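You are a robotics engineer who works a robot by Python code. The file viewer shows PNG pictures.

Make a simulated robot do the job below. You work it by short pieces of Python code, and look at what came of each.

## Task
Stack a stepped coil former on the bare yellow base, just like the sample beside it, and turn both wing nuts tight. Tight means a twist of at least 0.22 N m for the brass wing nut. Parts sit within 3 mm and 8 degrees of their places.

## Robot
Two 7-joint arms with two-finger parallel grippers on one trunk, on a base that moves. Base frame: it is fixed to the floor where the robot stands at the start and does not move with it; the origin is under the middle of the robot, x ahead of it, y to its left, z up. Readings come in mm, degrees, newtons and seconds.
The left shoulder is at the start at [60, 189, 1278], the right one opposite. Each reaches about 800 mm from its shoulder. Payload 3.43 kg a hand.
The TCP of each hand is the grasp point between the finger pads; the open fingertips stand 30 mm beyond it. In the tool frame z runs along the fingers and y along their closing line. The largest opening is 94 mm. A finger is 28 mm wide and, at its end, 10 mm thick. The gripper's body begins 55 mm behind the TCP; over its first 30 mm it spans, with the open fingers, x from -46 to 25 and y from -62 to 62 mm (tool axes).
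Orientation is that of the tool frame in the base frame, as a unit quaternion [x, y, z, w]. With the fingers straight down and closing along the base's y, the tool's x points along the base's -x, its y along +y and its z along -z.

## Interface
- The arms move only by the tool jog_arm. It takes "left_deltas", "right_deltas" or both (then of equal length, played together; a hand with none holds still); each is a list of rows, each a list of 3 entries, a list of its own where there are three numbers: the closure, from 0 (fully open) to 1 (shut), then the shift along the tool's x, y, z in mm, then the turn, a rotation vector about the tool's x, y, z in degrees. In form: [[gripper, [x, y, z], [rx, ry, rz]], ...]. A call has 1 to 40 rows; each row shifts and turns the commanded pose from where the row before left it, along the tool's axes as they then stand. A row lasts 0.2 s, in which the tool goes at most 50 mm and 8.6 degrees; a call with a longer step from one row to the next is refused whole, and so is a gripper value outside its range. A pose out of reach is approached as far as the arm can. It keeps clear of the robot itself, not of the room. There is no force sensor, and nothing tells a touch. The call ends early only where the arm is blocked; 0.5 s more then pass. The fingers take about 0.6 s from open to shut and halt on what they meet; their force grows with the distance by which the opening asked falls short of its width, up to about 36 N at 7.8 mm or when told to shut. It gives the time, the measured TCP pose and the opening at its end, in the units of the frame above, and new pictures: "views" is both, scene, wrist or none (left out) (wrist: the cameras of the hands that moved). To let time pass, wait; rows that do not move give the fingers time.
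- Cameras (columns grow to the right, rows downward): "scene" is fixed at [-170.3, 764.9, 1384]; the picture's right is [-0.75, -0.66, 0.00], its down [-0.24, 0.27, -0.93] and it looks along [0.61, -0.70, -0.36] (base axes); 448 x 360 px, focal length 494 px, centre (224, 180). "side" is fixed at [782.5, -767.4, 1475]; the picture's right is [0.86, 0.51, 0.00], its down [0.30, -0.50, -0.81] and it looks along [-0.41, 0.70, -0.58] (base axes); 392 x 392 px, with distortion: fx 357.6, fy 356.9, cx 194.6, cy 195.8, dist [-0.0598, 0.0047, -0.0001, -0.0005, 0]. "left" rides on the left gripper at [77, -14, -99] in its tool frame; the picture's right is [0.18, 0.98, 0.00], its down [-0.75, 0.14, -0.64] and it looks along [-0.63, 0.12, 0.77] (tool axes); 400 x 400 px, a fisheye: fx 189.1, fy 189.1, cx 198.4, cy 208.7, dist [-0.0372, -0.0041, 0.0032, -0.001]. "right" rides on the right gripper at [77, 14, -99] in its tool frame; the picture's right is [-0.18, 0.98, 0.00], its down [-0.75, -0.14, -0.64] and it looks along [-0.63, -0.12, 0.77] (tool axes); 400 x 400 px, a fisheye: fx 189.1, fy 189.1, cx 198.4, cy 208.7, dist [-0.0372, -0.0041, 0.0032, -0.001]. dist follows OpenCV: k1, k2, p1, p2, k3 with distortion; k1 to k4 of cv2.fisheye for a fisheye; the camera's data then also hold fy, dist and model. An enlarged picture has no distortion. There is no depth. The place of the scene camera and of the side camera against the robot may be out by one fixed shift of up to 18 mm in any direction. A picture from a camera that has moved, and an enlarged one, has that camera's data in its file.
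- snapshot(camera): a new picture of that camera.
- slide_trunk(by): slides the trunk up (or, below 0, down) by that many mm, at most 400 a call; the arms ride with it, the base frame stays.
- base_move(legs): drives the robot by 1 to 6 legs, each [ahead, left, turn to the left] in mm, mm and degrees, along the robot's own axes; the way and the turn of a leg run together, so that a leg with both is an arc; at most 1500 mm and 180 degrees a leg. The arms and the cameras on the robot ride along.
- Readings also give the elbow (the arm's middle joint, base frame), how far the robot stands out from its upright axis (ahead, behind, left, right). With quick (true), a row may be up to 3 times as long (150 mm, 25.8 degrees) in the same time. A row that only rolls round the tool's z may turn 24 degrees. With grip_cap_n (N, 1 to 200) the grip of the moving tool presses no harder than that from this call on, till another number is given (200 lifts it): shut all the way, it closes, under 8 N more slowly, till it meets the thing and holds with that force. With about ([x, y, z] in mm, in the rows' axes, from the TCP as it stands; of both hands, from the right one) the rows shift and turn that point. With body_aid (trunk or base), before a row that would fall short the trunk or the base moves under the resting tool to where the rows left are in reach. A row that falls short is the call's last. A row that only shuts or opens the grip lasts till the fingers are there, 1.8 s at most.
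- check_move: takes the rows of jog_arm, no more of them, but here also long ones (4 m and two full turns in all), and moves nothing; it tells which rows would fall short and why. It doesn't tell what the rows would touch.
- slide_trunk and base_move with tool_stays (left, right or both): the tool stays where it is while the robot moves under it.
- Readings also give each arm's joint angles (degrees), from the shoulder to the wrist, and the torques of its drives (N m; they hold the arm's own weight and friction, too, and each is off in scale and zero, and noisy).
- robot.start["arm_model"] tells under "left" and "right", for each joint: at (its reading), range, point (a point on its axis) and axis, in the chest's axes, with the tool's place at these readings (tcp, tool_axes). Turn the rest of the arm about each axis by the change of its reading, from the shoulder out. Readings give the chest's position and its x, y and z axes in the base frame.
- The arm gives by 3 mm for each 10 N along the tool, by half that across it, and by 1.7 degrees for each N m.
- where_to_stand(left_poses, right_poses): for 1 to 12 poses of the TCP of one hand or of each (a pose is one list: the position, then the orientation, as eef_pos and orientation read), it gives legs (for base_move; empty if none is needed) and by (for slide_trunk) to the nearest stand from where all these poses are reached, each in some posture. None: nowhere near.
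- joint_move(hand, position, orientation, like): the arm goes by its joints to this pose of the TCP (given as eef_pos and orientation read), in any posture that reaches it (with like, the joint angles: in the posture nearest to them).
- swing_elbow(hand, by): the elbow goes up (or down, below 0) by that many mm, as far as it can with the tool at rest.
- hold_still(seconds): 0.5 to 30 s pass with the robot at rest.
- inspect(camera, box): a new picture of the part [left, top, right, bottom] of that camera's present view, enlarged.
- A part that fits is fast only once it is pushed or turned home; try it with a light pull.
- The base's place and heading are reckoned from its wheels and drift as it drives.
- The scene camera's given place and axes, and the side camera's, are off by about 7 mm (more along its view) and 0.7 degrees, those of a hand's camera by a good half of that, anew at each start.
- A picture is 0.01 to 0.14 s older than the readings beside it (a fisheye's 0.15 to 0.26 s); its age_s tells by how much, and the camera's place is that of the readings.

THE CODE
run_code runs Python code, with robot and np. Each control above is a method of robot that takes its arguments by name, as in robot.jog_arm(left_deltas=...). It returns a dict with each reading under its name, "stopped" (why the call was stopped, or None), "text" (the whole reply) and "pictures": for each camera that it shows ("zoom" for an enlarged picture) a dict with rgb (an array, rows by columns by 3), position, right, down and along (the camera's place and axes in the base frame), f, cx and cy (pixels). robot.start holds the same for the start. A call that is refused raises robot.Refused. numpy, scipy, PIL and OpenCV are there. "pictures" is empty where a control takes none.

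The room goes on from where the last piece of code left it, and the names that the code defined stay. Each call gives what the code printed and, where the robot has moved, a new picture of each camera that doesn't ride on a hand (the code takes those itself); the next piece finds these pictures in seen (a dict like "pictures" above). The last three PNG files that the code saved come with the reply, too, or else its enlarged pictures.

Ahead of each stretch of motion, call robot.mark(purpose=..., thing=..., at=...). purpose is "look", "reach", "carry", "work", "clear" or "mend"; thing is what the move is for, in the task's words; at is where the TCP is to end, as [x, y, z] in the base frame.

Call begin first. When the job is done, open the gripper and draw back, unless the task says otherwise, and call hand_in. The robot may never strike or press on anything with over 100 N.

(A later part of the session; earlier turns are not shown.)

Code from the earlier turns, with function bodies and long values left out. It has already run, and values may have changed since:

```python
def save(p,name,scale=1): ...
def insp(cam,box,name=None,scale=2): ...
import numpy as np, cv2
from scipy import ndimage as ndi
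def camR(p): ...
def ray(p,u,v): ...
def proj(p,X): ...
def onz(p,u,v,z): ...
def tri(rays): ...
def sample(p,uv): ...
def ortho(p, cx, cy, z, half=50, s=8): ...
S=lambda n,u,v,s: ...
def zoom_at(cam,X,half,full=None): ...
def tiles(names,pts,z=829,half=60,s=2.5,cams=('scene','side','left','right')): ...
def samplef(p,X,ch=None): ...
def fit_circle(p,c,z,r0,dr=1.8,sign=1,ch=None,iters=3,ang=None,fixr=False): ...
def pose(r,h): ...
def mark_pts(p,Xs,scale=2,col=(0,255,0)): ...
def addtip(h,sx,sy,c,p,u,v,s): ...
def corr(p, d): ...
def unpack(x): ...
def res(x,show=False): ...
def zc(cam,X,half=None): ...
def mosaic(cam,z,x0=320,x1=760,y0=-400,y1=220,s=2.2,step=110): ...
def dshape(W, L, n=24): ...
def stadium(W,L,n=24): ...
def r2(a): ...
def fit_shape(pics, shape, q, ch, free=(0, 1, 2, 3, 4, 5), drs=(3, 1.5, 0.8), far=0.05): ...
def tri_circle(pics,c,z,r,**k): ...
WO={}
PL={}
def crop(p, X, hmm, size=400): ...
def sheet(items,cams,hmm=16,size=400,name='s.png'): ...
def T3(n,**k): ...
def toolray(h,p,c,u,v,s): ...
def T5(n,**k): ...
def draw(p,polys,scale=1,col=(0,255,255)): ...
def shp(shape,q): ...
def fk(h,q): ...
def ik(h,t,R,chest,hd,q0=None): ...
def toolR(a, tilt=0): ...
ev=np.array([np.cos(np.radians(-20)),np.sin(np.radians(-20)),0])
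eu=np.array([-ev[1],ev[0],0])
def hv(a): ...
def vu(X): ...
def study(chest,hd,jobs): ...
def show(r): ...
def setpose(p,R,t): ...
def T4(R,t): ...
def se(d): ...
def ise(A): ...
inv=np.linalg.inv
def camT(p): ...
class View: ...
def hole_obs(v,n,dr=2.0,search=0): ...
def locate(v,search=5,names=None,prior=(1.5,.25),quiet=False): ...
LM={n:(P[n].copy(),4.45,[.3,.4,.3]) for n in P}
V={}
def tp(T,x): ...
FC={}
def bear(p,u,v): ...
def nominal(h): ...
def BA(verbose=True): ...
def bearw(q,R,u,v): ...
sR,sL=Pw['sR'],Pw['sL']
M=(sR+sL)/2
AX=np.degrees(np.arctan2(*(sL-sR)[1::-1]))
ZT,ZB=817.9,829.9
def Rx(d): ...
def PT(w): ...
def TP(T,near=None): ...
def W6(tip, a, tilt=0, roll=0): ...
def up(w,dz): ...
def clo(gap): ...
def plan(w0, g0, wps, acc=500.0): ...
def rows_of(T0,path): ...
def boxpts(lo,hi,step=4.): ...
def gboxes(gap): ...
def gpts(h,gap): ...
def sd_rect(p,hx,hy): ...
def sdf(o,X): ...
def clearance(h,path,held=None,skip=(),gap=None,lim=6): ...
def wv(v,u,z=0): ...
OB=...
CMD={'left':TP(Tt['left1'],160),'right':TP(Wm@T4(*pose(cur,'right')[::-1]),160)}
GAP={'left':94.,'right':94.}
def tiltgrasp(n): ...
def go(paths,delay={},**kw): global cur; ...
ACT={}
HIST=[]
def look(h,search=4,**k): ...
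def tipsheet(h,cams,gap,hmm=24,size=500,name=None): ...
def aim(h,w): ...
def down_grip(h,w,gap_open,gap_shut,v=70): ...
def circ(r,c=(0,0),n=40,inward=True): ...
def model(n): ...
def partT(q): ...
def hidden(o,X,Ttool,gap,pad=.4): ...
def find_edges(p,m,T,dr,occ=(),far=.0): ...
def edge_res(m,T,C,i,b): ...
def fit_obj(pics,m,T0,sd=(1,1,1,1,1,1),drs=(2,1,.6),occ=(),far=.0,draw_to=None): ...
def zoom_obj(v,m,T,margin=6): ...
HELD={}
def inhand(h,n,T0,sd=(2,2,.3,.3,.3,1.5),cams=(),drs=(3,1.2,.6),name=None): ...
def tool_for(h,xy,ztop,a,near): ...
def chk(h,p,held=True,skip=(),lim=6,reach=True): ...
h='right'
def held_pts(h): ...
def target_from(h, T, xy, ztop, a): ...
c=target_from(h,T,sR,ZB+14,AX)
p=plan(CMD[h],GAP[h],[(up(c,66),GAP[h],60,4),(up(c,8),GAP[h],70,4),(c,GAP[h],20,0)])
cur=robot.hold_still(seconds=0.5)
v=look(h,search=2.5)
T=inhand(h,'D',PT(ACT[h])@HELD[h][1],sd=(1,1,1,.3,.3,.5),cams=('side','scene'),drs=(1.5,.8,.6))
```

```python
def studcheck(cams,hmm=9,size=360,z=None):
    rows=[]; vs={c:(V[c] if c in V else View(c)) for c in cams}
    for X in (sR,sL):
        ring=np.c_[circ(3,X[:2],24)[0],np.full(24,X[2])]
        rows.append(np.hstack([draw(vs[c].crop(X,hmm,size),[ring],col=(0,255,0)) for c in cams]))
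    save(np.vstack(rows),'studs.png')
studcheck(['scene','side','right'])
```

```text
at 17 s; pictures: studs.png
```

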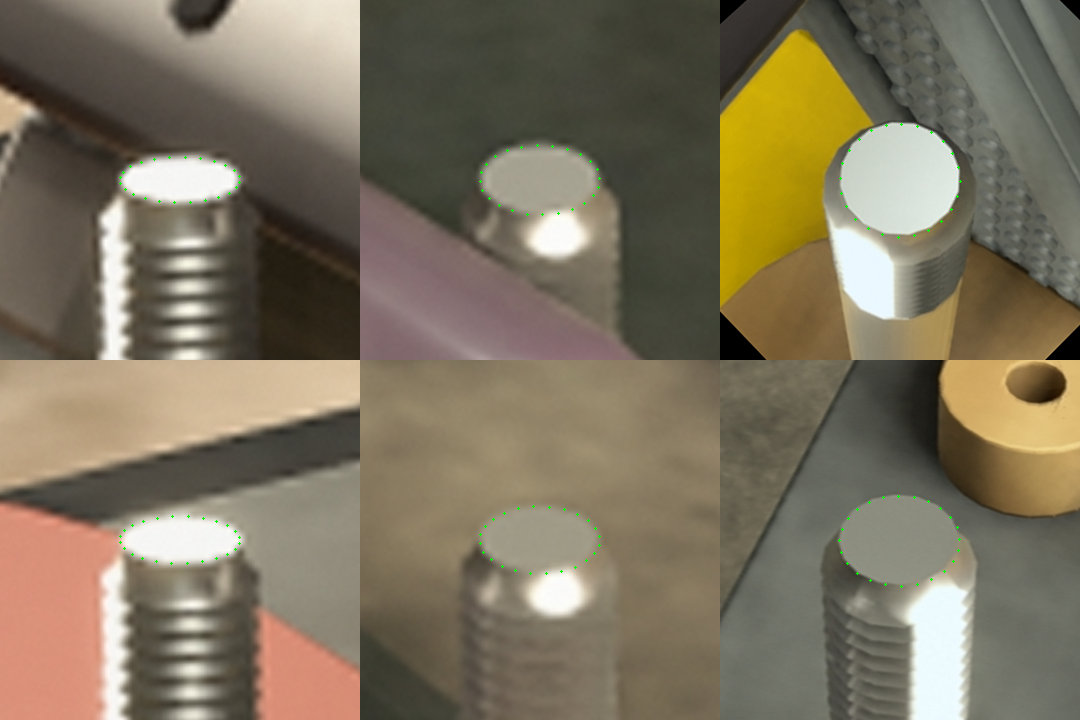

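```python
def settle(p,n=3): return np.vstack([p,np.tile(p[-1],(n,1))])
def placed(h,xy,a,ztop):
    n=HELD.pop(h)[0]
    OB[n]=('D',np.array(xy[:2]),a,(WO[n][4],31.6),ztop-14,ztop) if n in WO else ('stad',np.array(xy[:2]),a,(PL[n][4],64),ztop-4,ztop)
def plategrasp(n,a=160): q=PL[n]; return W6([q[0],q[1],ZT+8+.5],a)
def qpath(h,p):
    q=np.array(cur[h+'_joint angles']); out=[]
    for w in p[::2]:
        T=PT(w); q,e=ik(h,T[:3,3],T[:3,:3],np.array(cur['chest position']),-19.7,q); out.append(np.r_[q,e])
    return np.round(out).astype(int)
placed('right',sR,AX,ZB+14)
h='right'; c0=CMD[h].copy(); gp=plategrasp('p1'); pre=aim(h,up(gp,22))
mid=c0.copy(); mid[2]=985
m2=pre.copy(); m2[2]=935
pR=np.vstack([np.r_[c0,61],plan(c0,61,[(mid,61,150,25),(m2,68,200,40),(pre,69,120,0)])])
chk(h,pR,held=False,lim=8); print(qpath(h,pR))
h='left'; c0=CMD[h].copy(); hov=aim(h,tool_for(h,sL,932.8+14+4,AX+180,250)); print(hov)
mid=np.r_[wv(-30,150,1005),160,-4,0]
pL=plan(c0,GAP[h],[(up(c0,50),GAP[h],120,30),(mid,GAP[h],200,120),(up(hov,14),GAP[h],200,14),(hov,GAP[h],50,0)])
chk(h,pL,lim=12); print(qpath(h,pL))
```

```text
right 21 rows; near: {'base': (1.7, 0.0), 'D': (-5.7, 0.0)}
   every row is in reach
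[[-24  33  56  77  88  27  30   0]
 [-24  30  47  87  87  28  31   0]
 [-24  29  29 104  82  28  37   0]
 [-24  35  16 106  63  30  48   0]
 [-23  44   8  98  41  37  57   0]
 [-23  50   5  88  26  44  57   0]
 [-24  56   3  79  15  49  52   0]
 [-25  61   1  71   8  52  43   0]
 [-25  64   1  66   2  51  31   0]
 [-24  68   2  62   0  48  24   0]
 [-24  73   2  59   0  46  24   0]]
[460.11 -46.05 971.37 249.83  30.22  -0.12]
left 29 rows; near: {'tray': (1.1, 0.0), 'H': (10.5, 0.0), 'held-tray': (-0.0, 0.0), 'held-sL': (4.2, 29.0)}
   every row is in reach
[[  7  31  54  90 -89  30 -10   0]
 [  8  30  40 103 -83  29 -14   0]
 [  8  33  28 109 -63  27 -21   0]
 [ 10  33  23 111 -42  26 -29   0]
 [ 12  29  21 113 -25  26 -33   0]
 [ 13  24  23 115 -12  24 -31   0]
 [ 13  18  25 118  -3  21 -25   0]
 [ 10  15  25 120   0  21  -9   0]
 [  7  17  23 119   1  24   8   0]
 [  5  22  18 117   7  30  20   0]
 [  5  27  15 116  15  34  27   0]
 [  6  29  14 115  26  36  31   0]
 [  7  29  16 115  40  37  32   0]
 [  8  27  20 115  55  36  29   0]
 [  8  29  23 114  60  35  25   0]]
at 17 s; pictures: scene, side
```

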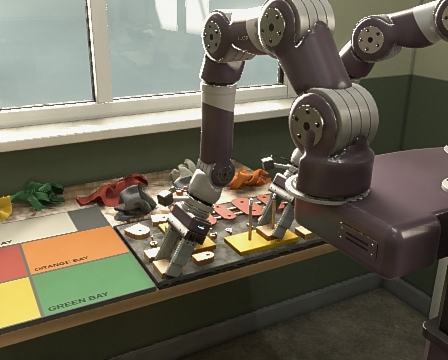

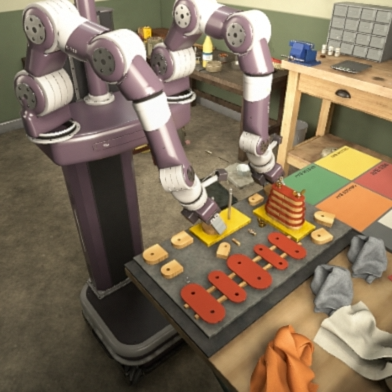

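```python
h='right'; c0=CMD[h].copy(); top=c0.copy(); top[2]=978
robot.mark(purpose='clear',thing='widest wood half',at=list(np.round(top[:3])))
go({h:np.vstack([np.r_[c0,61],plan(c0,61,[(top,61,170,0)])])})
pR=plan(CMD[h],61,[(m2,68,200,40),(pre,69,120,0)]); chk(h,pR,held=False,lim=8,reach=False)
robot.mark(purpose='carry',thing='second 52 mm wood half',at=list(np.round(hov[:3])))
go({'right':pR,'left':settle(pL)})
h='left'; v=look(h); save(v.raw,h+'.png',2)
T=inhand(h,'G',PT(ACT[h])@HELD[h][1],sd=(1,1,1,.3,.3,.5),cams=('side','scene'),drs=(1.5,.8,.6))
print('hole bottom - stud',tp(T,[0,0,-14])-sL)
save(mark_pts(v.crop(tp(T,[0,0,0]),10,500),[sL],1),'hole.png')
```

```text
right t 19.1 read-cmd [ 0.56  1.52 -2.   -0.   -0.09 -0.03] gap 61.1 q [-25.0, 11.1, 55.6, 85.6, 65.4, 30.1, 56.4] chest z 1190.7
right 16 rows; near: {'base': (-6.0, 5.5), 'D': (-7.0, 2.25), 'sR': (-3.0, 3.75), 'st1': (-2.5, 5.25), 'E': (-6.7, 8.75), 'tray': (-58.9, 15.25), 'p1': (-2.0, 11.5), 'railA': (-3.9, 12.25), 'p5': (1.7, 11.0), 'p4': (1.4, 15.0), 'railB': (-2.2, 14.75)}
right t 25.6 read-cmd [-0.63 -0.22 -2.4  -0.15 -0.06  0.27] gap 69.1 q [-24.5, 65.3, 21.0, 45.1, -0.2, 48.5, 24.9] chest z 1196.3
left t 25.6 read-cmd [-1.21  0.62 -1.57  0.05 -0.03 -0.13] gap 51.1 q [8.3, 25.3, 29.8, 110.2, 59.2, 35.2, 25.9] chest z 1196.3
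left located: d [-0.51  0.79 -1.    0.    0.01  0.03] A:0.04 B:0.03 C:0.09 E:0.03 J:0.08 p3a:0.06 p3b:0.05 p5a:0.05 p5b:0.03 p1a:0.07 p1b:0.05 p4a:0.04 p2a:0.02
left actual [458.87 -45.4  971.45 249.95  30.12  -0.33] act-cmd [-1.25  0.66  0.08  0.12 -0.1  -0.21]
G at [ 457.9   -47.85  951.55    0.02    0.3  -109.7 ] shift [ 0.01  0.07  0.31 -0.1  -0.05  0.19] [(80, 0.17), (54, 0.09), (33, 0.09)]
hole bottom - stud [0.62 0.87 4.79]
at 26 s; pictures: scene, side, left.png, fit_left.png, hole.png
```

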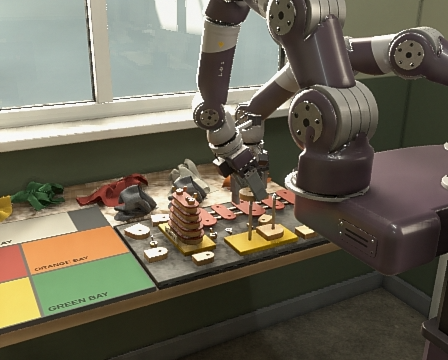

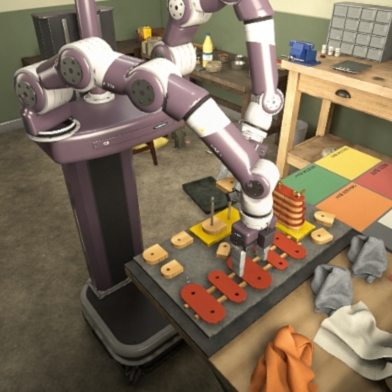

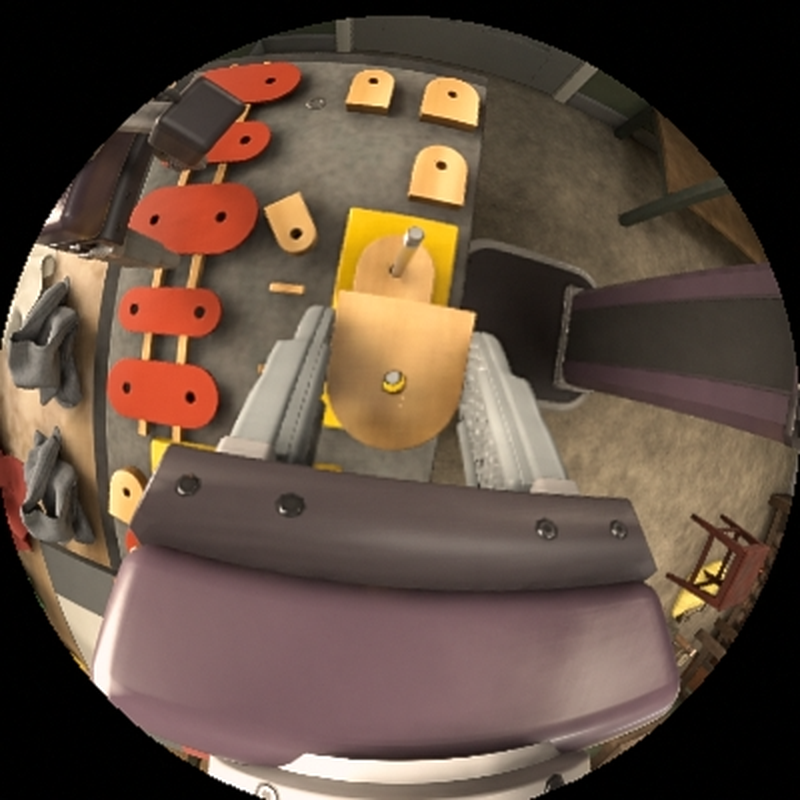

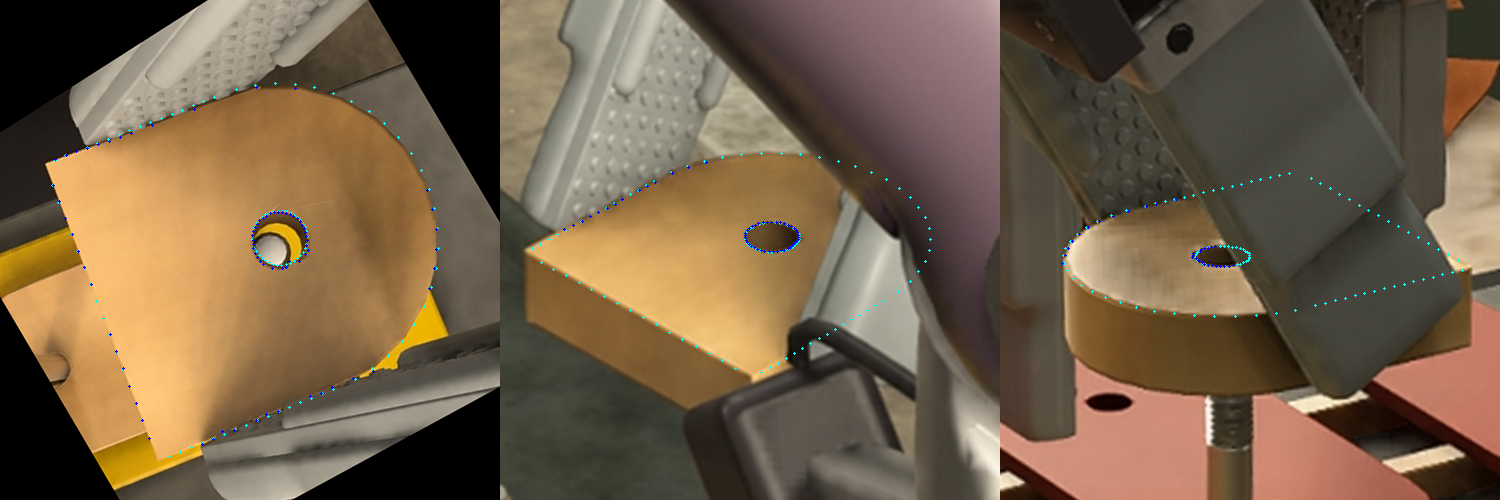

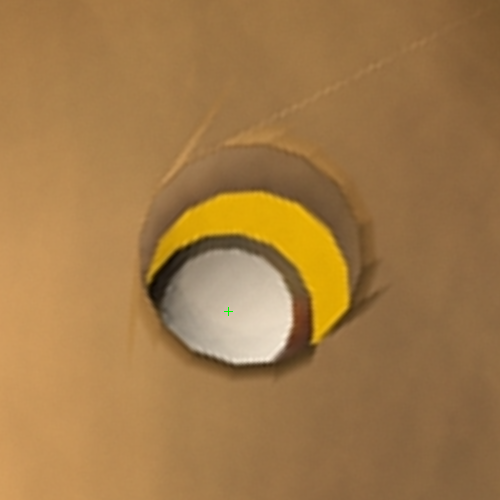

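```python
lib11=r'''
def find_edges(p,m,T,dr,occ=(),far=.0):
    X=tp(T,m['X']); N=m['N']@T[:3,:3].T; o=np.array(p['position'])
    v=X-o; dist=np.linalg.norm(v,axis=1); v/=dist[:,None]
    t=np.arange(-dr-.6,dr+.6,.05); Y=X[:,None]+N[:,None]*t[None,:,None]
    if m['ch'] is None: g=np.sqrt(sum(ndi.gaussian_filter1d(samplef(p,Y,c),4,axis=1,order=1)**2 for c in np.eye(3)))
    else: g=-ndi.gaussian_filter1d(samplef(p,Y,m['ch']),4,axis=1,order=1)
    g=g[:,12:-12]; t=t[12:-12]; k=g.argmax(1); w=g.max(1)
    uv=proj(p,X); H,W=p['rgb'].shape[:2]
    ok=(((v*N).sum(1)>far)|(m['K']==1))&(uv[:,0]>4)&(uv[:,0]<W-4)&(uv[:,1]>4)&(uv[:,1]<H-4)&(v@p['along']>.2)
    for Tt_,gap in occ: ok&=~hidden(o,X,Tt_,gap)
    if ok.sum()<3: return None
    ok&=(w>max(.25*np.percentile(w[ok],70),.35))&(k>0)&(k<len(t)-1)
    E=X+N*t[k][:,None]; b=(E-o)/np.linalg.norm(E-o,axis=1)[:,None]
    return np.where(ok)[0],b[ok]@camR(p),E[ok]
def occs(): return [(PT(ACT[h]),cur[h+'_finger_gap']) for h in ACT]
def seated(n,q,cams=('side','scene'),name='seated.png',sd=(.7,.7,.5,.3,.3,1.5),hands=()):
    m=model(n); k=m['K']==0; m=dict(X=m['X'][k],N=m['N'][k],K=m['K'][k],ch=None); T0=partT(q); ims=[]
    pics=[zoom_obj(View(c),m,T0) for c in cams]+[zoom_obj(V[h],m,T0) for h in hands]
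    T,x,e,sg=fit_obj(pics,m,T0,sd,(1.6,.9,.6),occ=occs(),far=.02,draw_to=ims)
    print(n,'seated: off (part axes)',x,'sd',sg,e); save(np.hstack(ims),name); return T
OFF={h:HIST[max(i for i,e in enumerate(HIST) if e[0]==h)][2]-HIST[max(i for i,e in enumerate(HIST) if e[0]==h)][1] for h in ACT}
_go=go; _look=look
def go(paths,**k):
    r=_go(paths,**k)
    for h in ACT: ACT[h]=CMD[h]+OFF[h]
    return r
def look(h,**k):
    v=_look(h,**k); OFF[h]=ACT[h]-CMD[h]; return v
def chk(h,p,held=True,skip=(),lim=6,reach=True,floor=None,gap0=None):
    q=np.vstack([np.r_[CMD[h],gap0 or p[0][6]],p])+np.r_[OFF[h],0]
    gap=cur[h+'_finger_gap']+1 if held else None
    c=clearance(h,q,held_pts(h) if held is True else (held if held is not False else None),skip,gap,lim); print(h,len(p),'rows; near:',c)
    if reach:
        t=robot.check_move(**{h+'_deltas':rows_of(PT(CMD[h]),p[:40])})['text']
        if 'every row is in reach' not in t: raise RuntimeError(t)
    if floor is not None and any(d<floor and i>.6 for d,i in c.values()): raise RuntimeError('too near')
    return c
'''
open('lib11.py','w').write(lib11); exec(lib11)
ACT['right']=CMD['right']+OFF['right']
TD=seated('D',[*sR[:2],ZB+14,AX],cams=('scene',),hands=('left',))
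```

```text
D seated: off (part axes) [-0.2  -0.95 -0.32 -0.23 -0.04 -0.2 ] sd [0.13 0.08 0.11 0.27 0.2  0.44] [(30, 0.06), (39, 0.18)]
at 26 s; pictures: seated.png
```

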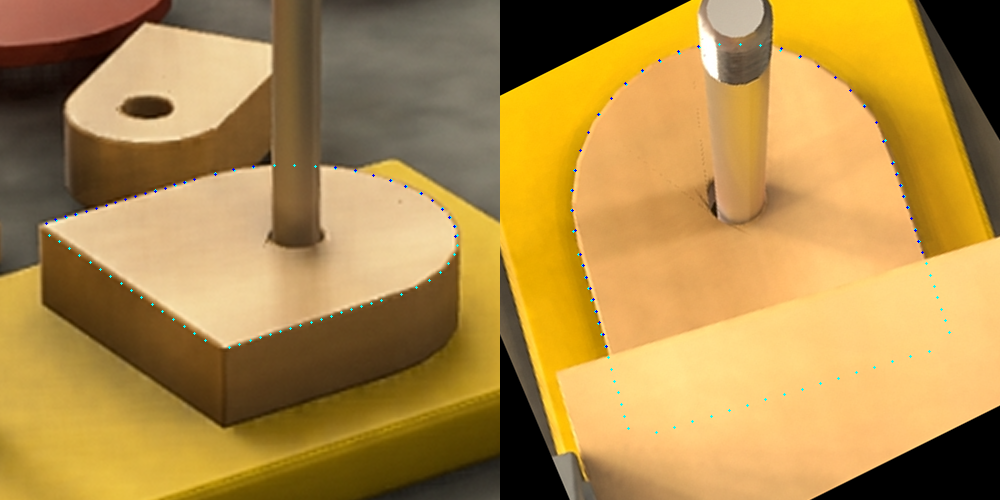

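```python
h='left'; tgt=sL+0.4*eu
def insert_path(h,T,xy,zbot,a,th=14,v=90):
    c=target_from(h,T,xy,zbot+th,a); c0=CMD[h]; z0=T[2,3]-th
    w=lambda zb: up(c,zb-zbot)
    wps=[(w(max(932.8+1.2,z0-2.5)),GAP[h],15,1.2)]
    if zbot<926: wps+=[(w(928),GAP[h],18,2)]
    if zbot<915: wps+=[(w(zbot+6),GAP[h],v,4)]
    wps+=[(c,GAP[h],20,0)]
    return plan(c0,GAP[h],wps)
p=insert_path(h,T,tgt,ZB+14+3,AX+180-.1); chk(h,p,skip=('held-sL',),lim=8,floor=1)
go({h:settle(p)})
v=look(h,search=2.5)
def heldfit(h,cams=('side','scene'),mag=False):
    n=HELD[h][0]; m=model(n); T0=PT(ACT[h])@HELD[h][1]; ims=[]
    if mag: k=m['K']==0; m=dict(X=m['X'][k],N=m['N'][k],K=m['K'][k],ch=None)
    pics=[zoom_obj(V[h],m,T0)]+[zoom_obj(View(c),m,T0) for c in cams]
    T,x,e,sg=fit_obj(pics,m,T0,(.6,.6,.5,.3,.3,.4),(1.2,.8,.6),occ=occs(),far=-.02,draw_to=ims)
    d=ise(T); print(n,'vu',vu(d),'z',d[2].round(2),'tilt',np.degrees([T[:3,2]@ev,T[:3,2]@eu]),'yaw',((np.degrees(np.arctan2(T[1,0],T[0,0]))-AX+90)%180-90).round(2),'in-hand shift',x,e); save(np.hstack(ims),'fit.png'); return T
T=heldfit(h,mag=True); print(cur['left_joint torques'])
```

```text
left 10 rows; near: {'held-D': (2.9, 10.0)}
left t 28.3 read-cmd [-0.37  0.19 -1.11 -0.05  0.21 -0.01] gap 51.1 q [8.5, 37.6, 39.7, 97.1, 71.7, 31.9, 10.1] chest z 1196.3
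left located: d [ 0.4   0.96 -0.7  -0.03 -0.07 -0.  ] B:0.08 E:0.06 J:0.11 p3a:0.07 p3b:0.04 p5a:0.06 p5b:0.02 p1a:0.05 p1b:0.05 p4a:0.05
left actual [458.91 -45.53 880.63 249.13  30.54   0.14] act-cmd [-0.66  0.9  -0.09 -0.08  0.16  0.03]
G vu [ 0.49 32.75] z 860.21 tilt [-0.21  0.35] yaw -0.33 in-hand shift [-0.01 -0.03 -0.22 -0.09 -0.14  0.04] [(69, 0.08), (9, 0.39), (8, 0.13)]
[0.89, -11.15, -6.83, -1.48, 0.01, -0.1, 0.01]
at 28 s; pictures: scene, side, fit.png
```

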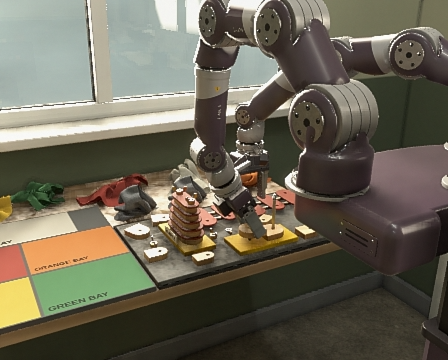

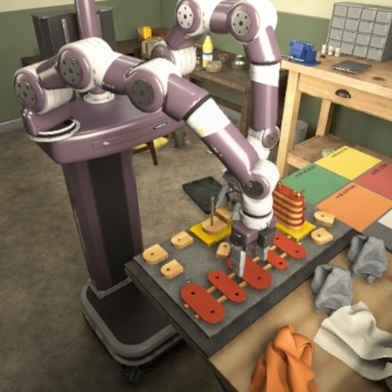

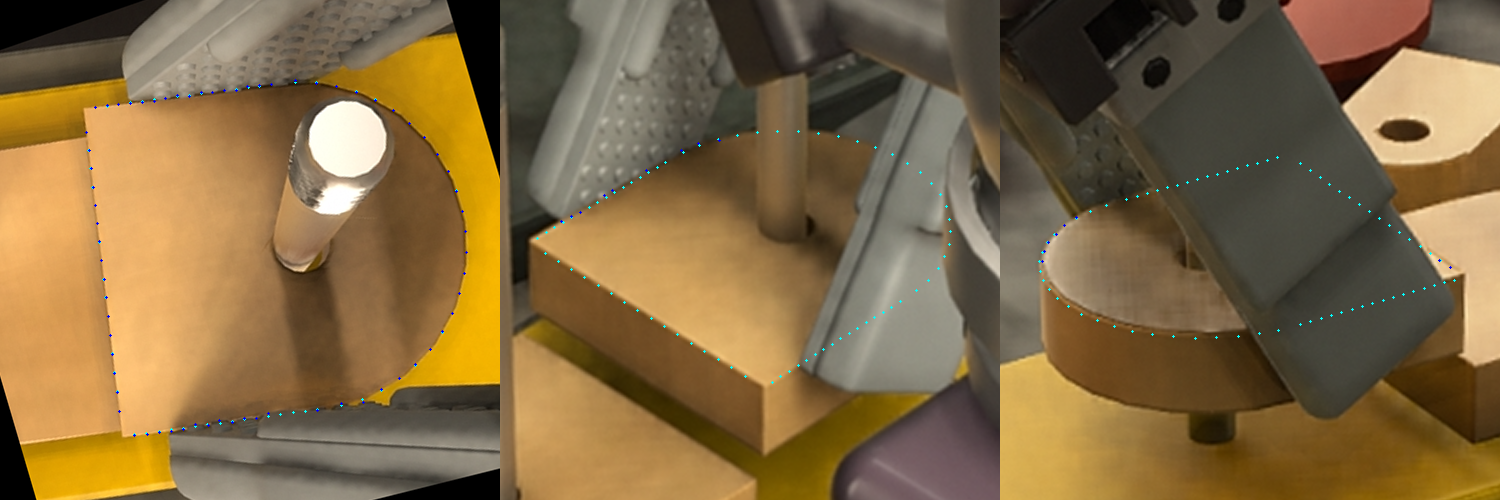

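```python
c=CMD[h].copy(); c[2]-=ACT[h][2]+ (PT(ACT[h])@HELD[h][1])[2,3]-ACT[h][2]-(ZB+14)+0.2; print(c-CMD[h])
go({h:settle(plan(CMD[h],GAP[h],[(c,GAP[h],30,0)]),2)})
v=look(h,search=2.5); T=heldfit(h,mag=True,cams=('scene',)); print(cur['left_joint torques'])
v=look('right'); save(v.raw,'right.png',2); tipsheet('right',['side','scene','right'],cur['right_finger_gap'],size=450); FCr=dict(FC)
```

```text
[  0.     0.   -16.74   0.     0.     0.  ]
left t 29.6 read-cmd [-0.77 -0.21 -0.78 -0.12  0.03 -0.02] gap 51.1 q [8.3, 40.0, 41.0, 94.5, 73.4, 31.4, 8.4] chest z 1196.3
left located: d [ 0.04  1.15 -1.58  0.07 -0.02  0.01] E:0.03 J:0.08 p3a:0.07 p3b:0.04 p5a:0.04 p5b:0.06 p1a:0.02
left actual [458.89 -45.72 865.31 249.16  30.46   0.08] act-cmd [-0.69  0.71  1.33 -0.05  0.08 -0.03]
G vu [ 0.52 32.57] z 844.89 tilt [-0.17  0.2 ] yaw -0.27 in-hand shift [ 0.01 -0.03 -0.22 -0.08 -0.07  0.1 ] [(59, 0.05), (7, 0.09)]
[0.06, -11.72, -7.71, -1.53, 0.17, 0.51, 0.0]
right located: d [-0.07  0.46 -0.68 -0.09  0.07  0.01] C:0.06 E:0.11 J:0.15 p3a:0.10 p3b:0.06 p5a:0.10 p5b:0.01 p1a:0.05 p1b:0.06 p4a:0.02 p2a:0.02 p2b:0.00
right actual [ 582.87 -197.85  878.57  160.01   -0.04    0.16] act-cmd [-0.84 -0.41 -0.23 -0.08 -0.2   0.29]
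at 30 s; pictures: scene, side, fit.png, right.png, right_tips.png
```

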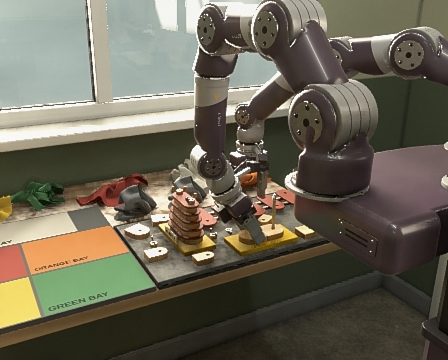

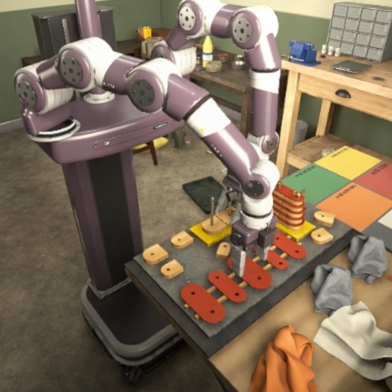

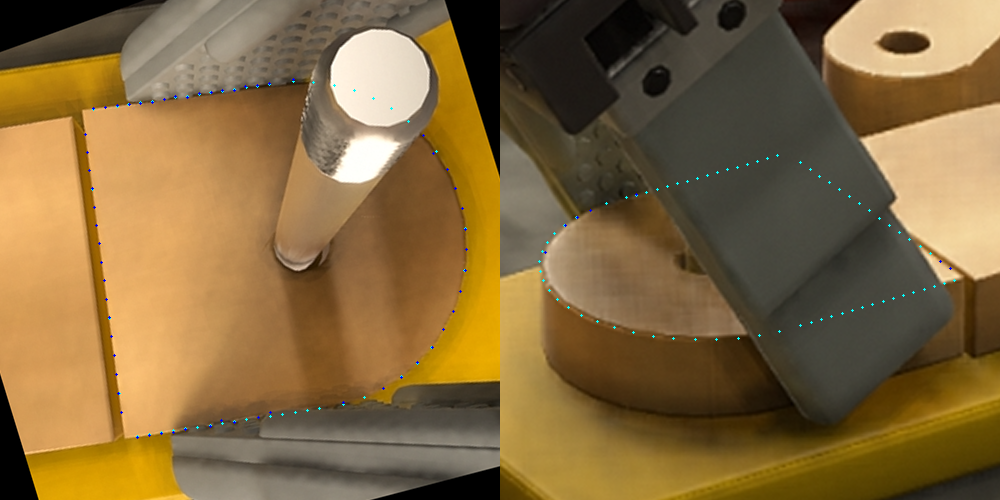

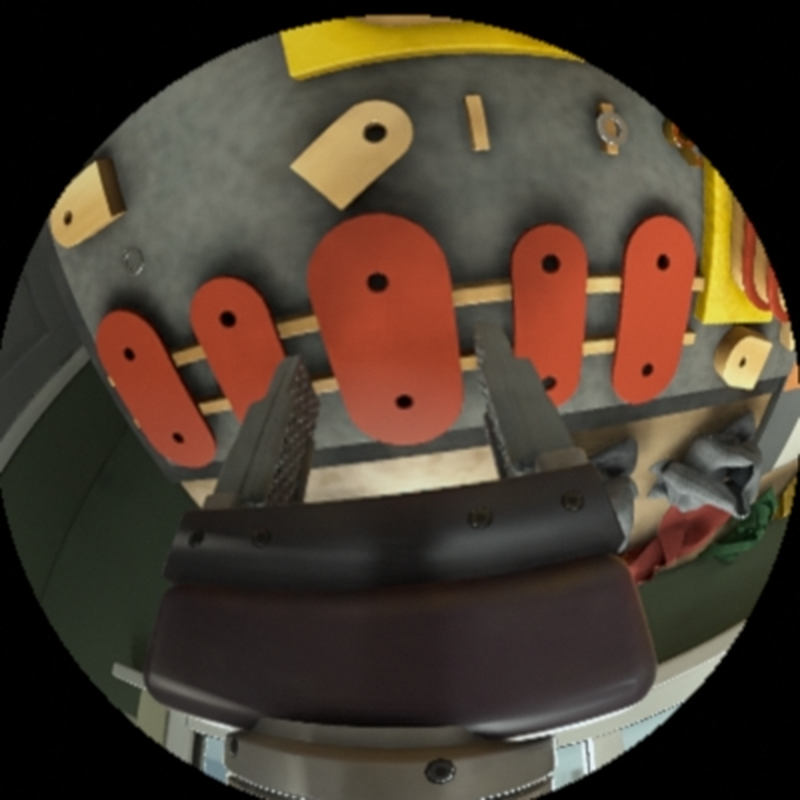

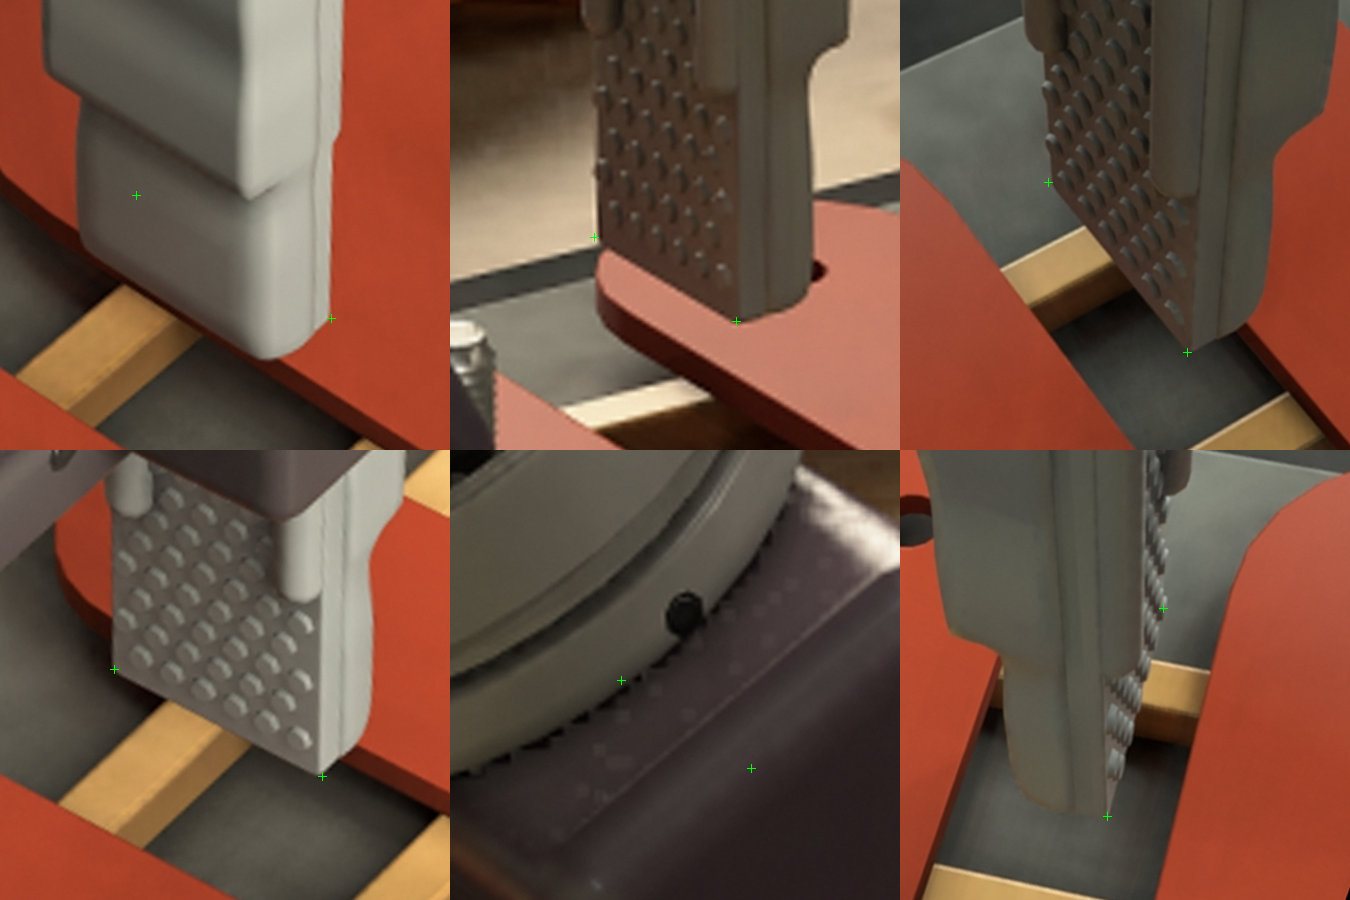

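```python
def ortho_vu(p,v0,u0,z,half=40,s=10):
    n=int(2*half*s); g=(np.arange(n)+.5)/s-half
    X=wv(v0,u0,z)-g[:,None,None]*ev-g[None,:,None]*eu; return sample(p,proj(p,X))
vs=View('side'); X=wv(170,-22,825.9)
o1=ortho_vu(V['right'].zoom(X,60),170,-22,825.9,30); o2=ortho_vu(vs.zoom(wv(170,-170,825.9),33),170,-170,825.9,30)
for o in (o1,o2):
    for k in range(0,600,50): cv2.line(o,(290,k),(310,k),(0,255,255),1); cv2.putText(o,'%d'%(200-k/10),(312,k+4),0,.4,(0,255,255),1)
save(np.hstack([o1,o2]),'s1.png')
```

```text
at 30 s; pictures: s1.png
```

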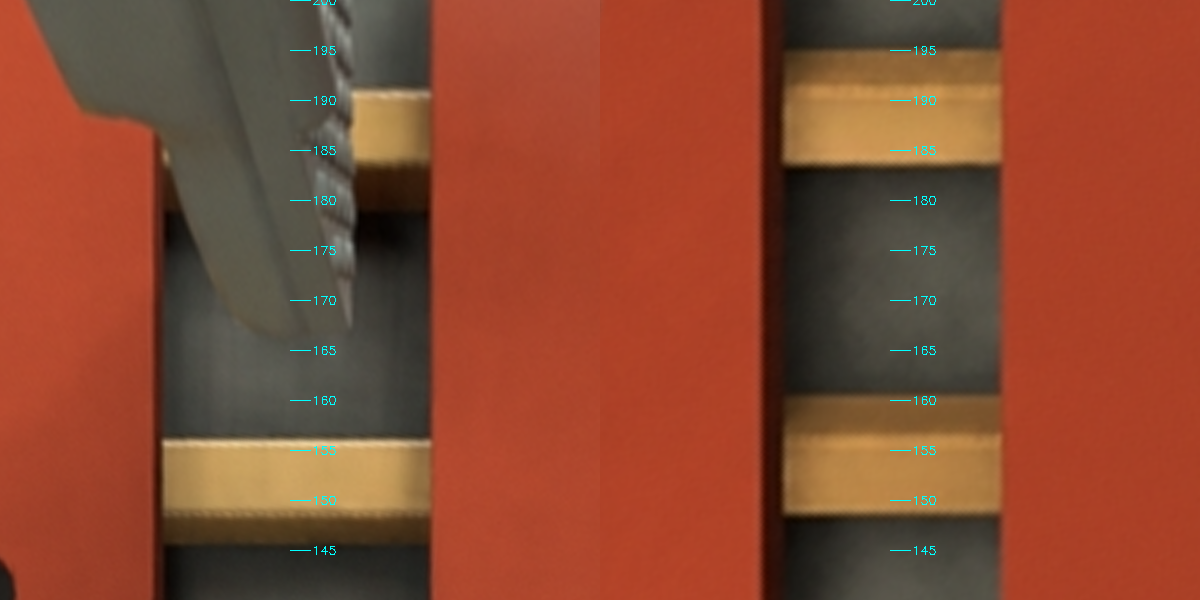

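```python
OB['railA']=('box',wv(152.3,-68),70,(182,4),ZT,ZT+8); OB['railB']=('box',wv(187.4,-68),70,(182,4),ZT,ZT+8)
OFF['left'][2]=0.
def woodgrasp(n,flip=False,s=14): q=WO[n]; t=q[:3]+s*hv(q[3]); t[2]=ZT+4; return W6(t,q[3]+(0 if flip else 180))
def release(h,gap,ztop,thing,v=170):
    c0=CMD[h].copy(); top=c0.copy(); top[2]=ztop
    p=np.vstack([np.r_[c0,gap],plan(c0,gap,[(top,gap,v,0)])]); chk(h,p,held=False,lim=4,reach=False)
    robot.mark(purpose='clear',thing=thing,at=list(np.round(top[:3]))); go({h:p})
h='left'; placed(h,sL,AX+180,ZB+14); release(h,61,980,'second 52 mm wood half')
gI=woodgrasp('I'); pre=aim(h,up(gI,26))
a=np.r_[wv(70,140,992),215,10,0]; b=pre.copy(); b[:3]+=-25*ev-8*eu; b[2]=985
pL=plan(CMD[h],GAP[h],[(a,58,200,60),(b,56,200,40),(pre,56,130,0)]); chk(h,pL,held=False,lim=15,floor=6)
gp=plategrasp('p1'); gp[2]-=.2; c=aim('right',gp)
pR=plan(CMD['right'],69,[(up(c,12),69,60,5),(c,69,30,0)]); chk('right',pR,held=False,lim=6)
robot.mark(purpose='reach',thing='widest red plate',at=list(np.round(gp[:3])))
go({'left':settle(pL),'right':pR},delay={'right':max(0,len(pL)-len(pR))})
look('right'); print(ACT['right']-gp)
v=look('left'); save(v.raw,'left.png',2)
```

```text
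left 7 rows; near: {'base': (1.1, 1.0), 'G': (4.0, 2.25)}
left t 31.6 read-cmd [-0.18  0.69 -0.4  -0.09 -0.03 -0.13] gap 61.3 q [8.6, 23.8, 29.5, 110.5, 57.4, 36.3, 27.4] chest z 1196.3
left 16 rows; near: {}
right 4 rows; near: {'p1': (4.5, 4.0), 'railA': (0.3, 4.0), 'railB': (0.3, 4.0)}
left t 36.1 read-cmd [0.11 1.66 0.5  0.   0.19 0.08] gap 55.5 q [17.6, 66.3, 10.3, 61.4, 0.1, 41.9, 3.4] chest z 1196.4
right t 36.1 read-cmd [-0.02 -0.02 -1.13 -0.01 -0.2   0.29] gap 69.1 q [-24.3, 69.2, 20.3, 42.8, 0.0, 47.5, 24.5] chest z 1196.4
right located: d [ 0.12  0.94 -0.14 -0.04  0.04  0.05] E:0.07 J:0.16 p3a:0.11 p3b:0.05 p5a:0.08 p5b:0.04 p1a:0.05 p1b:0.06 p4a:0.03 p2a:0.05 p2b:0.02
right actual [ 584.02 -198.74  856.68  160.07   -0.1    -0.05] act-cmd [-0.08 -0.8   0.25 -0.   -0.3   0.24]
[ 0.76 -0.39  0.48  0.07 -0.1  -0.05]
left located: d [ 2.23 -0.3   0.29 -0.13  0.04  0.08] H:0.01 I:0.04 J:0.06 p3b:0.03
left actual [695.04  96.73 878.34 181.45  -0.06  -0.02] act-cmd [-1.    3.41  0.44 -0.03  0.02 -0.05]
at 36 s; pictures: scene, side, left.png
```

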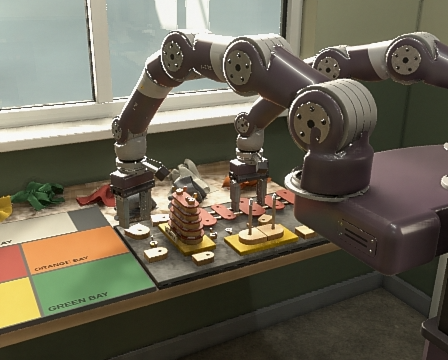

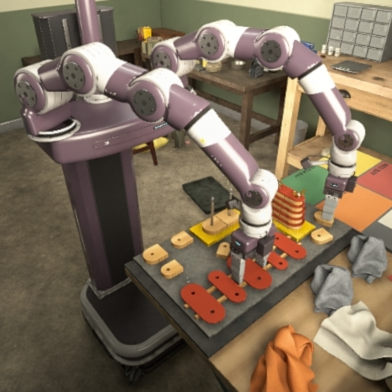

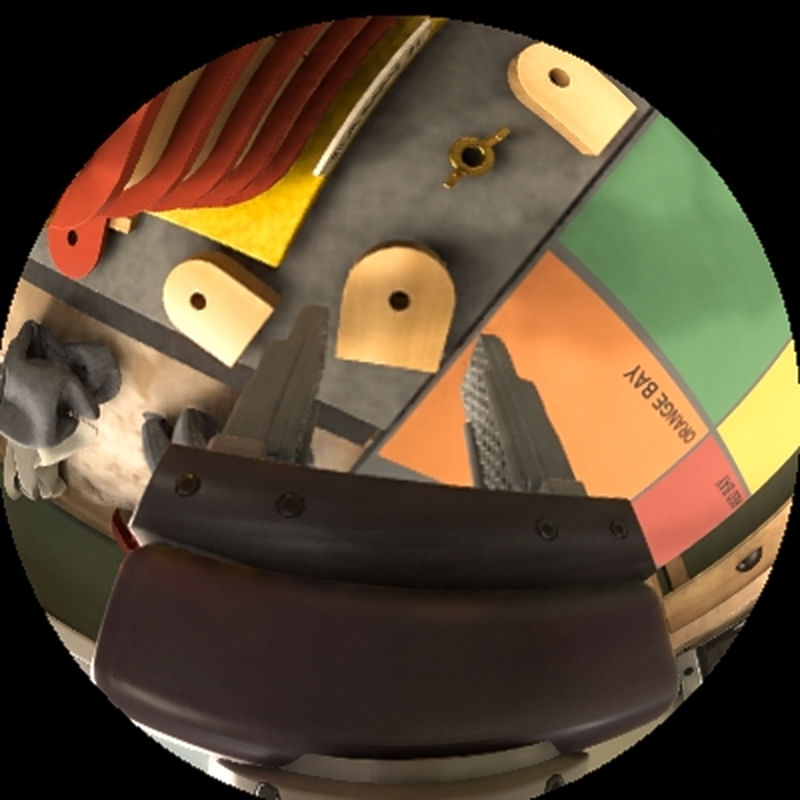

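```python
pL=down_grip('left',gI,56,36); chk('left',pL[:-1],held=False,lim=5,floor=2)
pR=np.array([np.r_[CMD['right'],69]]*(len(pL)-1)+[np.r_[CMD['right'],50]])
robot.mark(purpose='reach',thing='widest red plate and 46 mm wood half',at=list(np.round(gp[:3])))
go({'left':settle(pL,1),'right':settle(pR,1)})
def took(h,n,cams=()):
    q=WO[n] if n in WO else PL[n]
    for k in (n,n+'a',n+'b'): LM.pop(k,None)
    OB.pop(n,None); look(h,search=2.5)
    T=inhand(h,n,partT(q),sd=(2,2,.05,.1,.1,1.5),cams=cams); HELD[h]=(n,inv(PT(ACT[h]))@T); print('  in tool',HELD[h][1][:3,3],'gap',cur[h+'_finger_gap'])
took('right','p1',cams=('side',)); took('left','I')
```

```text
left 4 rows; near: {'I': (4.9, 1.75), 'tray': (4.0, 3.0)}
left t 37.8 read-cmd [-0.39  1.16 -0.76 -0.09  0.13  0.07] gap 45.1 q [17.3, 70.5, 10.3, 58.4, 0.1, 40.8, 3.7] chest z 1196.4
right t 37.8 read-cmd [ 0.18 -0.22 -0.93  0.11 -0.2   0.29] gap 58.9 q [-24.2, 69.2, 20.3, 42.8, 0.0, 47.5, 24.4] chest z 1196.4
right located: d [ 0.42  0.93 -0.16 -0.04 -0.01  0.11] E:0.09 J:0.13 p3a:0.10 p3b:0.05 p5a:0.06 p5b:0.01 p4a:0.02 p2a:0.01 p2b:0.02
right actual [ 584.24 -198.74  856.87  160.06   -0.09   -0.05] act-cmd [ 0.13 -0.8   0.44 -0.02 -0.28  0.23]
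p1 at [ 583.41 -198.56  829.92   -0.04    0.03  -20.11] shift [ 0.21 -0.14 -0.02 -0.04  0.03 -0.11] [(159, 0.07), (77, 0.1)]
  in tool [ 0.87 -0.14 26.95] gap 58.9
left located: d [ 0.44 -0.18  0.24  0.01  0.03  0.01] J:0.00
left actual [695.54  91.88 850.95 181.43   0.14   0.01] act-cmd [-0.82  1.27 -0.51 -0.03  0.16 -0.04]
I at [681.79  91.12 831.87  -0.     0.04   0.36] shift [ 0.36 -2.56 -0.01 -0.    0.04 -1.07] [(73, 0.15)]
  in tool [13.72 -0.42 19.12] gap 45.1
at 38 s; pictures: scene, side, fit_right.png, fit_left.png
```

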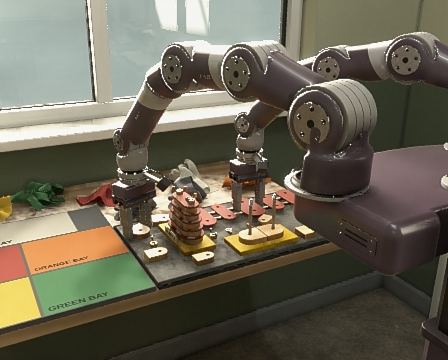

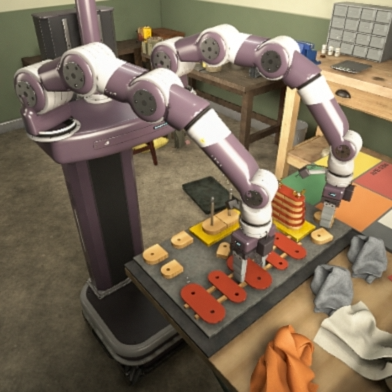

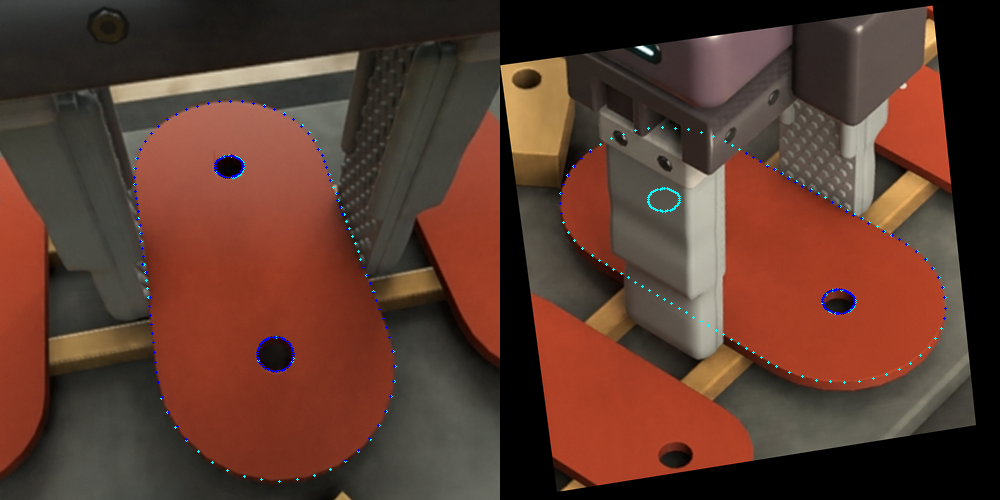

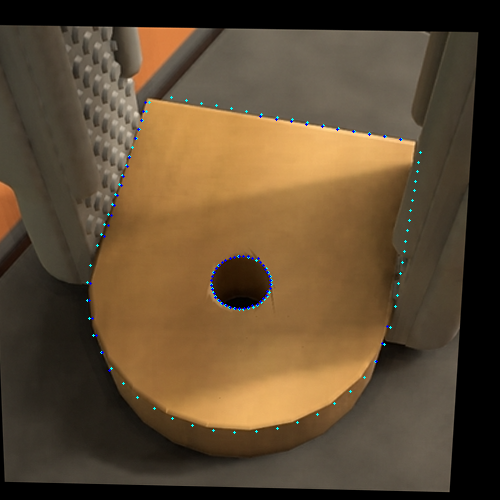

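```python
def carry_path(h,hov,lift=35,via=None,over=8):
    c0=CMD[h]; g=GAP[h]; wps=[(up(c0,lift),g,120,25)]
    for w in via or []: wps.append((w,g,200,45))
    wps+=[(up(hov,over),g,200,over),(hov,g,45,0)]
    return plan(c0,g,wps)
h='right'; hov=aim(h,tool_for(h,M,932.8+4+4,AX,250)); print(hov)
p=carry_path(h,hov,via=[np.r_[wv(85,-35,hov[2]+10),205,0,0]]); chk(h,p,lim=10)
```

```text
[446.31 -77.12 967.31 250.08   0.17  -0.33]
right 17 rows; near: {'tray': (8.9, 0.0), 'railA': (1.0, 0.0), 'railB': (1.0, 0.0), 'held-tray': (8.0, 0.0), 'held-railA': (0.0, 0.0), 'held-railB': (-0.0, 0.0), 'held-E': (5.2, 0.5), 'held-sR': (4.2, 17.0), 'held-sL': (4.2, 17.0)}
at 38 s; pictures: scene, side
```

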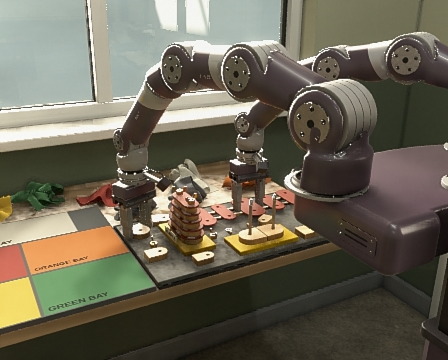

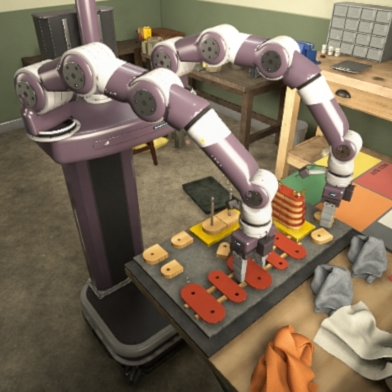

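```python
robot.mark(purpose='carry',thing='widest red plate',at=list(np.round(hov[:3])))
go({h:settle(p)})
v=look(h); save(v.raw,h+'.png',2); T=heldfit(h)
def holes(h,T):
    for s_,X in ((-1,sR),(1,sL)):
        s_*=np.sign(T[:3,0]@eu); d=tp(T,[32*s_,0,-4])-X; print('  hole-stud v,u,z',np.array([d@ev,d@eu,d[2]]))
holes(h,T)
```

```text
right t 41.9 read-cmd [-1.29 -0.58 -1.41 -0.06 -0.05  0.11] gap 50.2 q [-42.4, 29.2, 36.0, 78.4, 0.1, 36.7, -47.4] chest z 1195.1
right located: d [ 0.2   1.66 -0.37  0.13  0.04  0.11] B:0.10 E:0.09 F:0.04 J:0.17 p3a:0.03 p3b:0.02 p5a:0.04 p5b:0.02 p4a:0.02 p4b:0.05
right actual [445.01 -77.15 967.37 250.02   0.17  -0.37] act-cmd [-1.3  -0.03  0.06 -0.06 -0.01 -0.04]
p1 vu [-1.55 -0.27] z 940.31 tilt [0.28 0.14] yaw 0.12 in-hand shift [-0.37 -0.19 -0.12  0.   -0.14  0.16] [(9, 0.04), (3, 0.07), (3, 0.14)]
  hole-stud v,u,z [-1.5  -0.28  3.63]
  hole-stud v,u,z [-1.64 -0.28  3.47]
at 42 s; pictures: scene, side, right.png, fit.png
```

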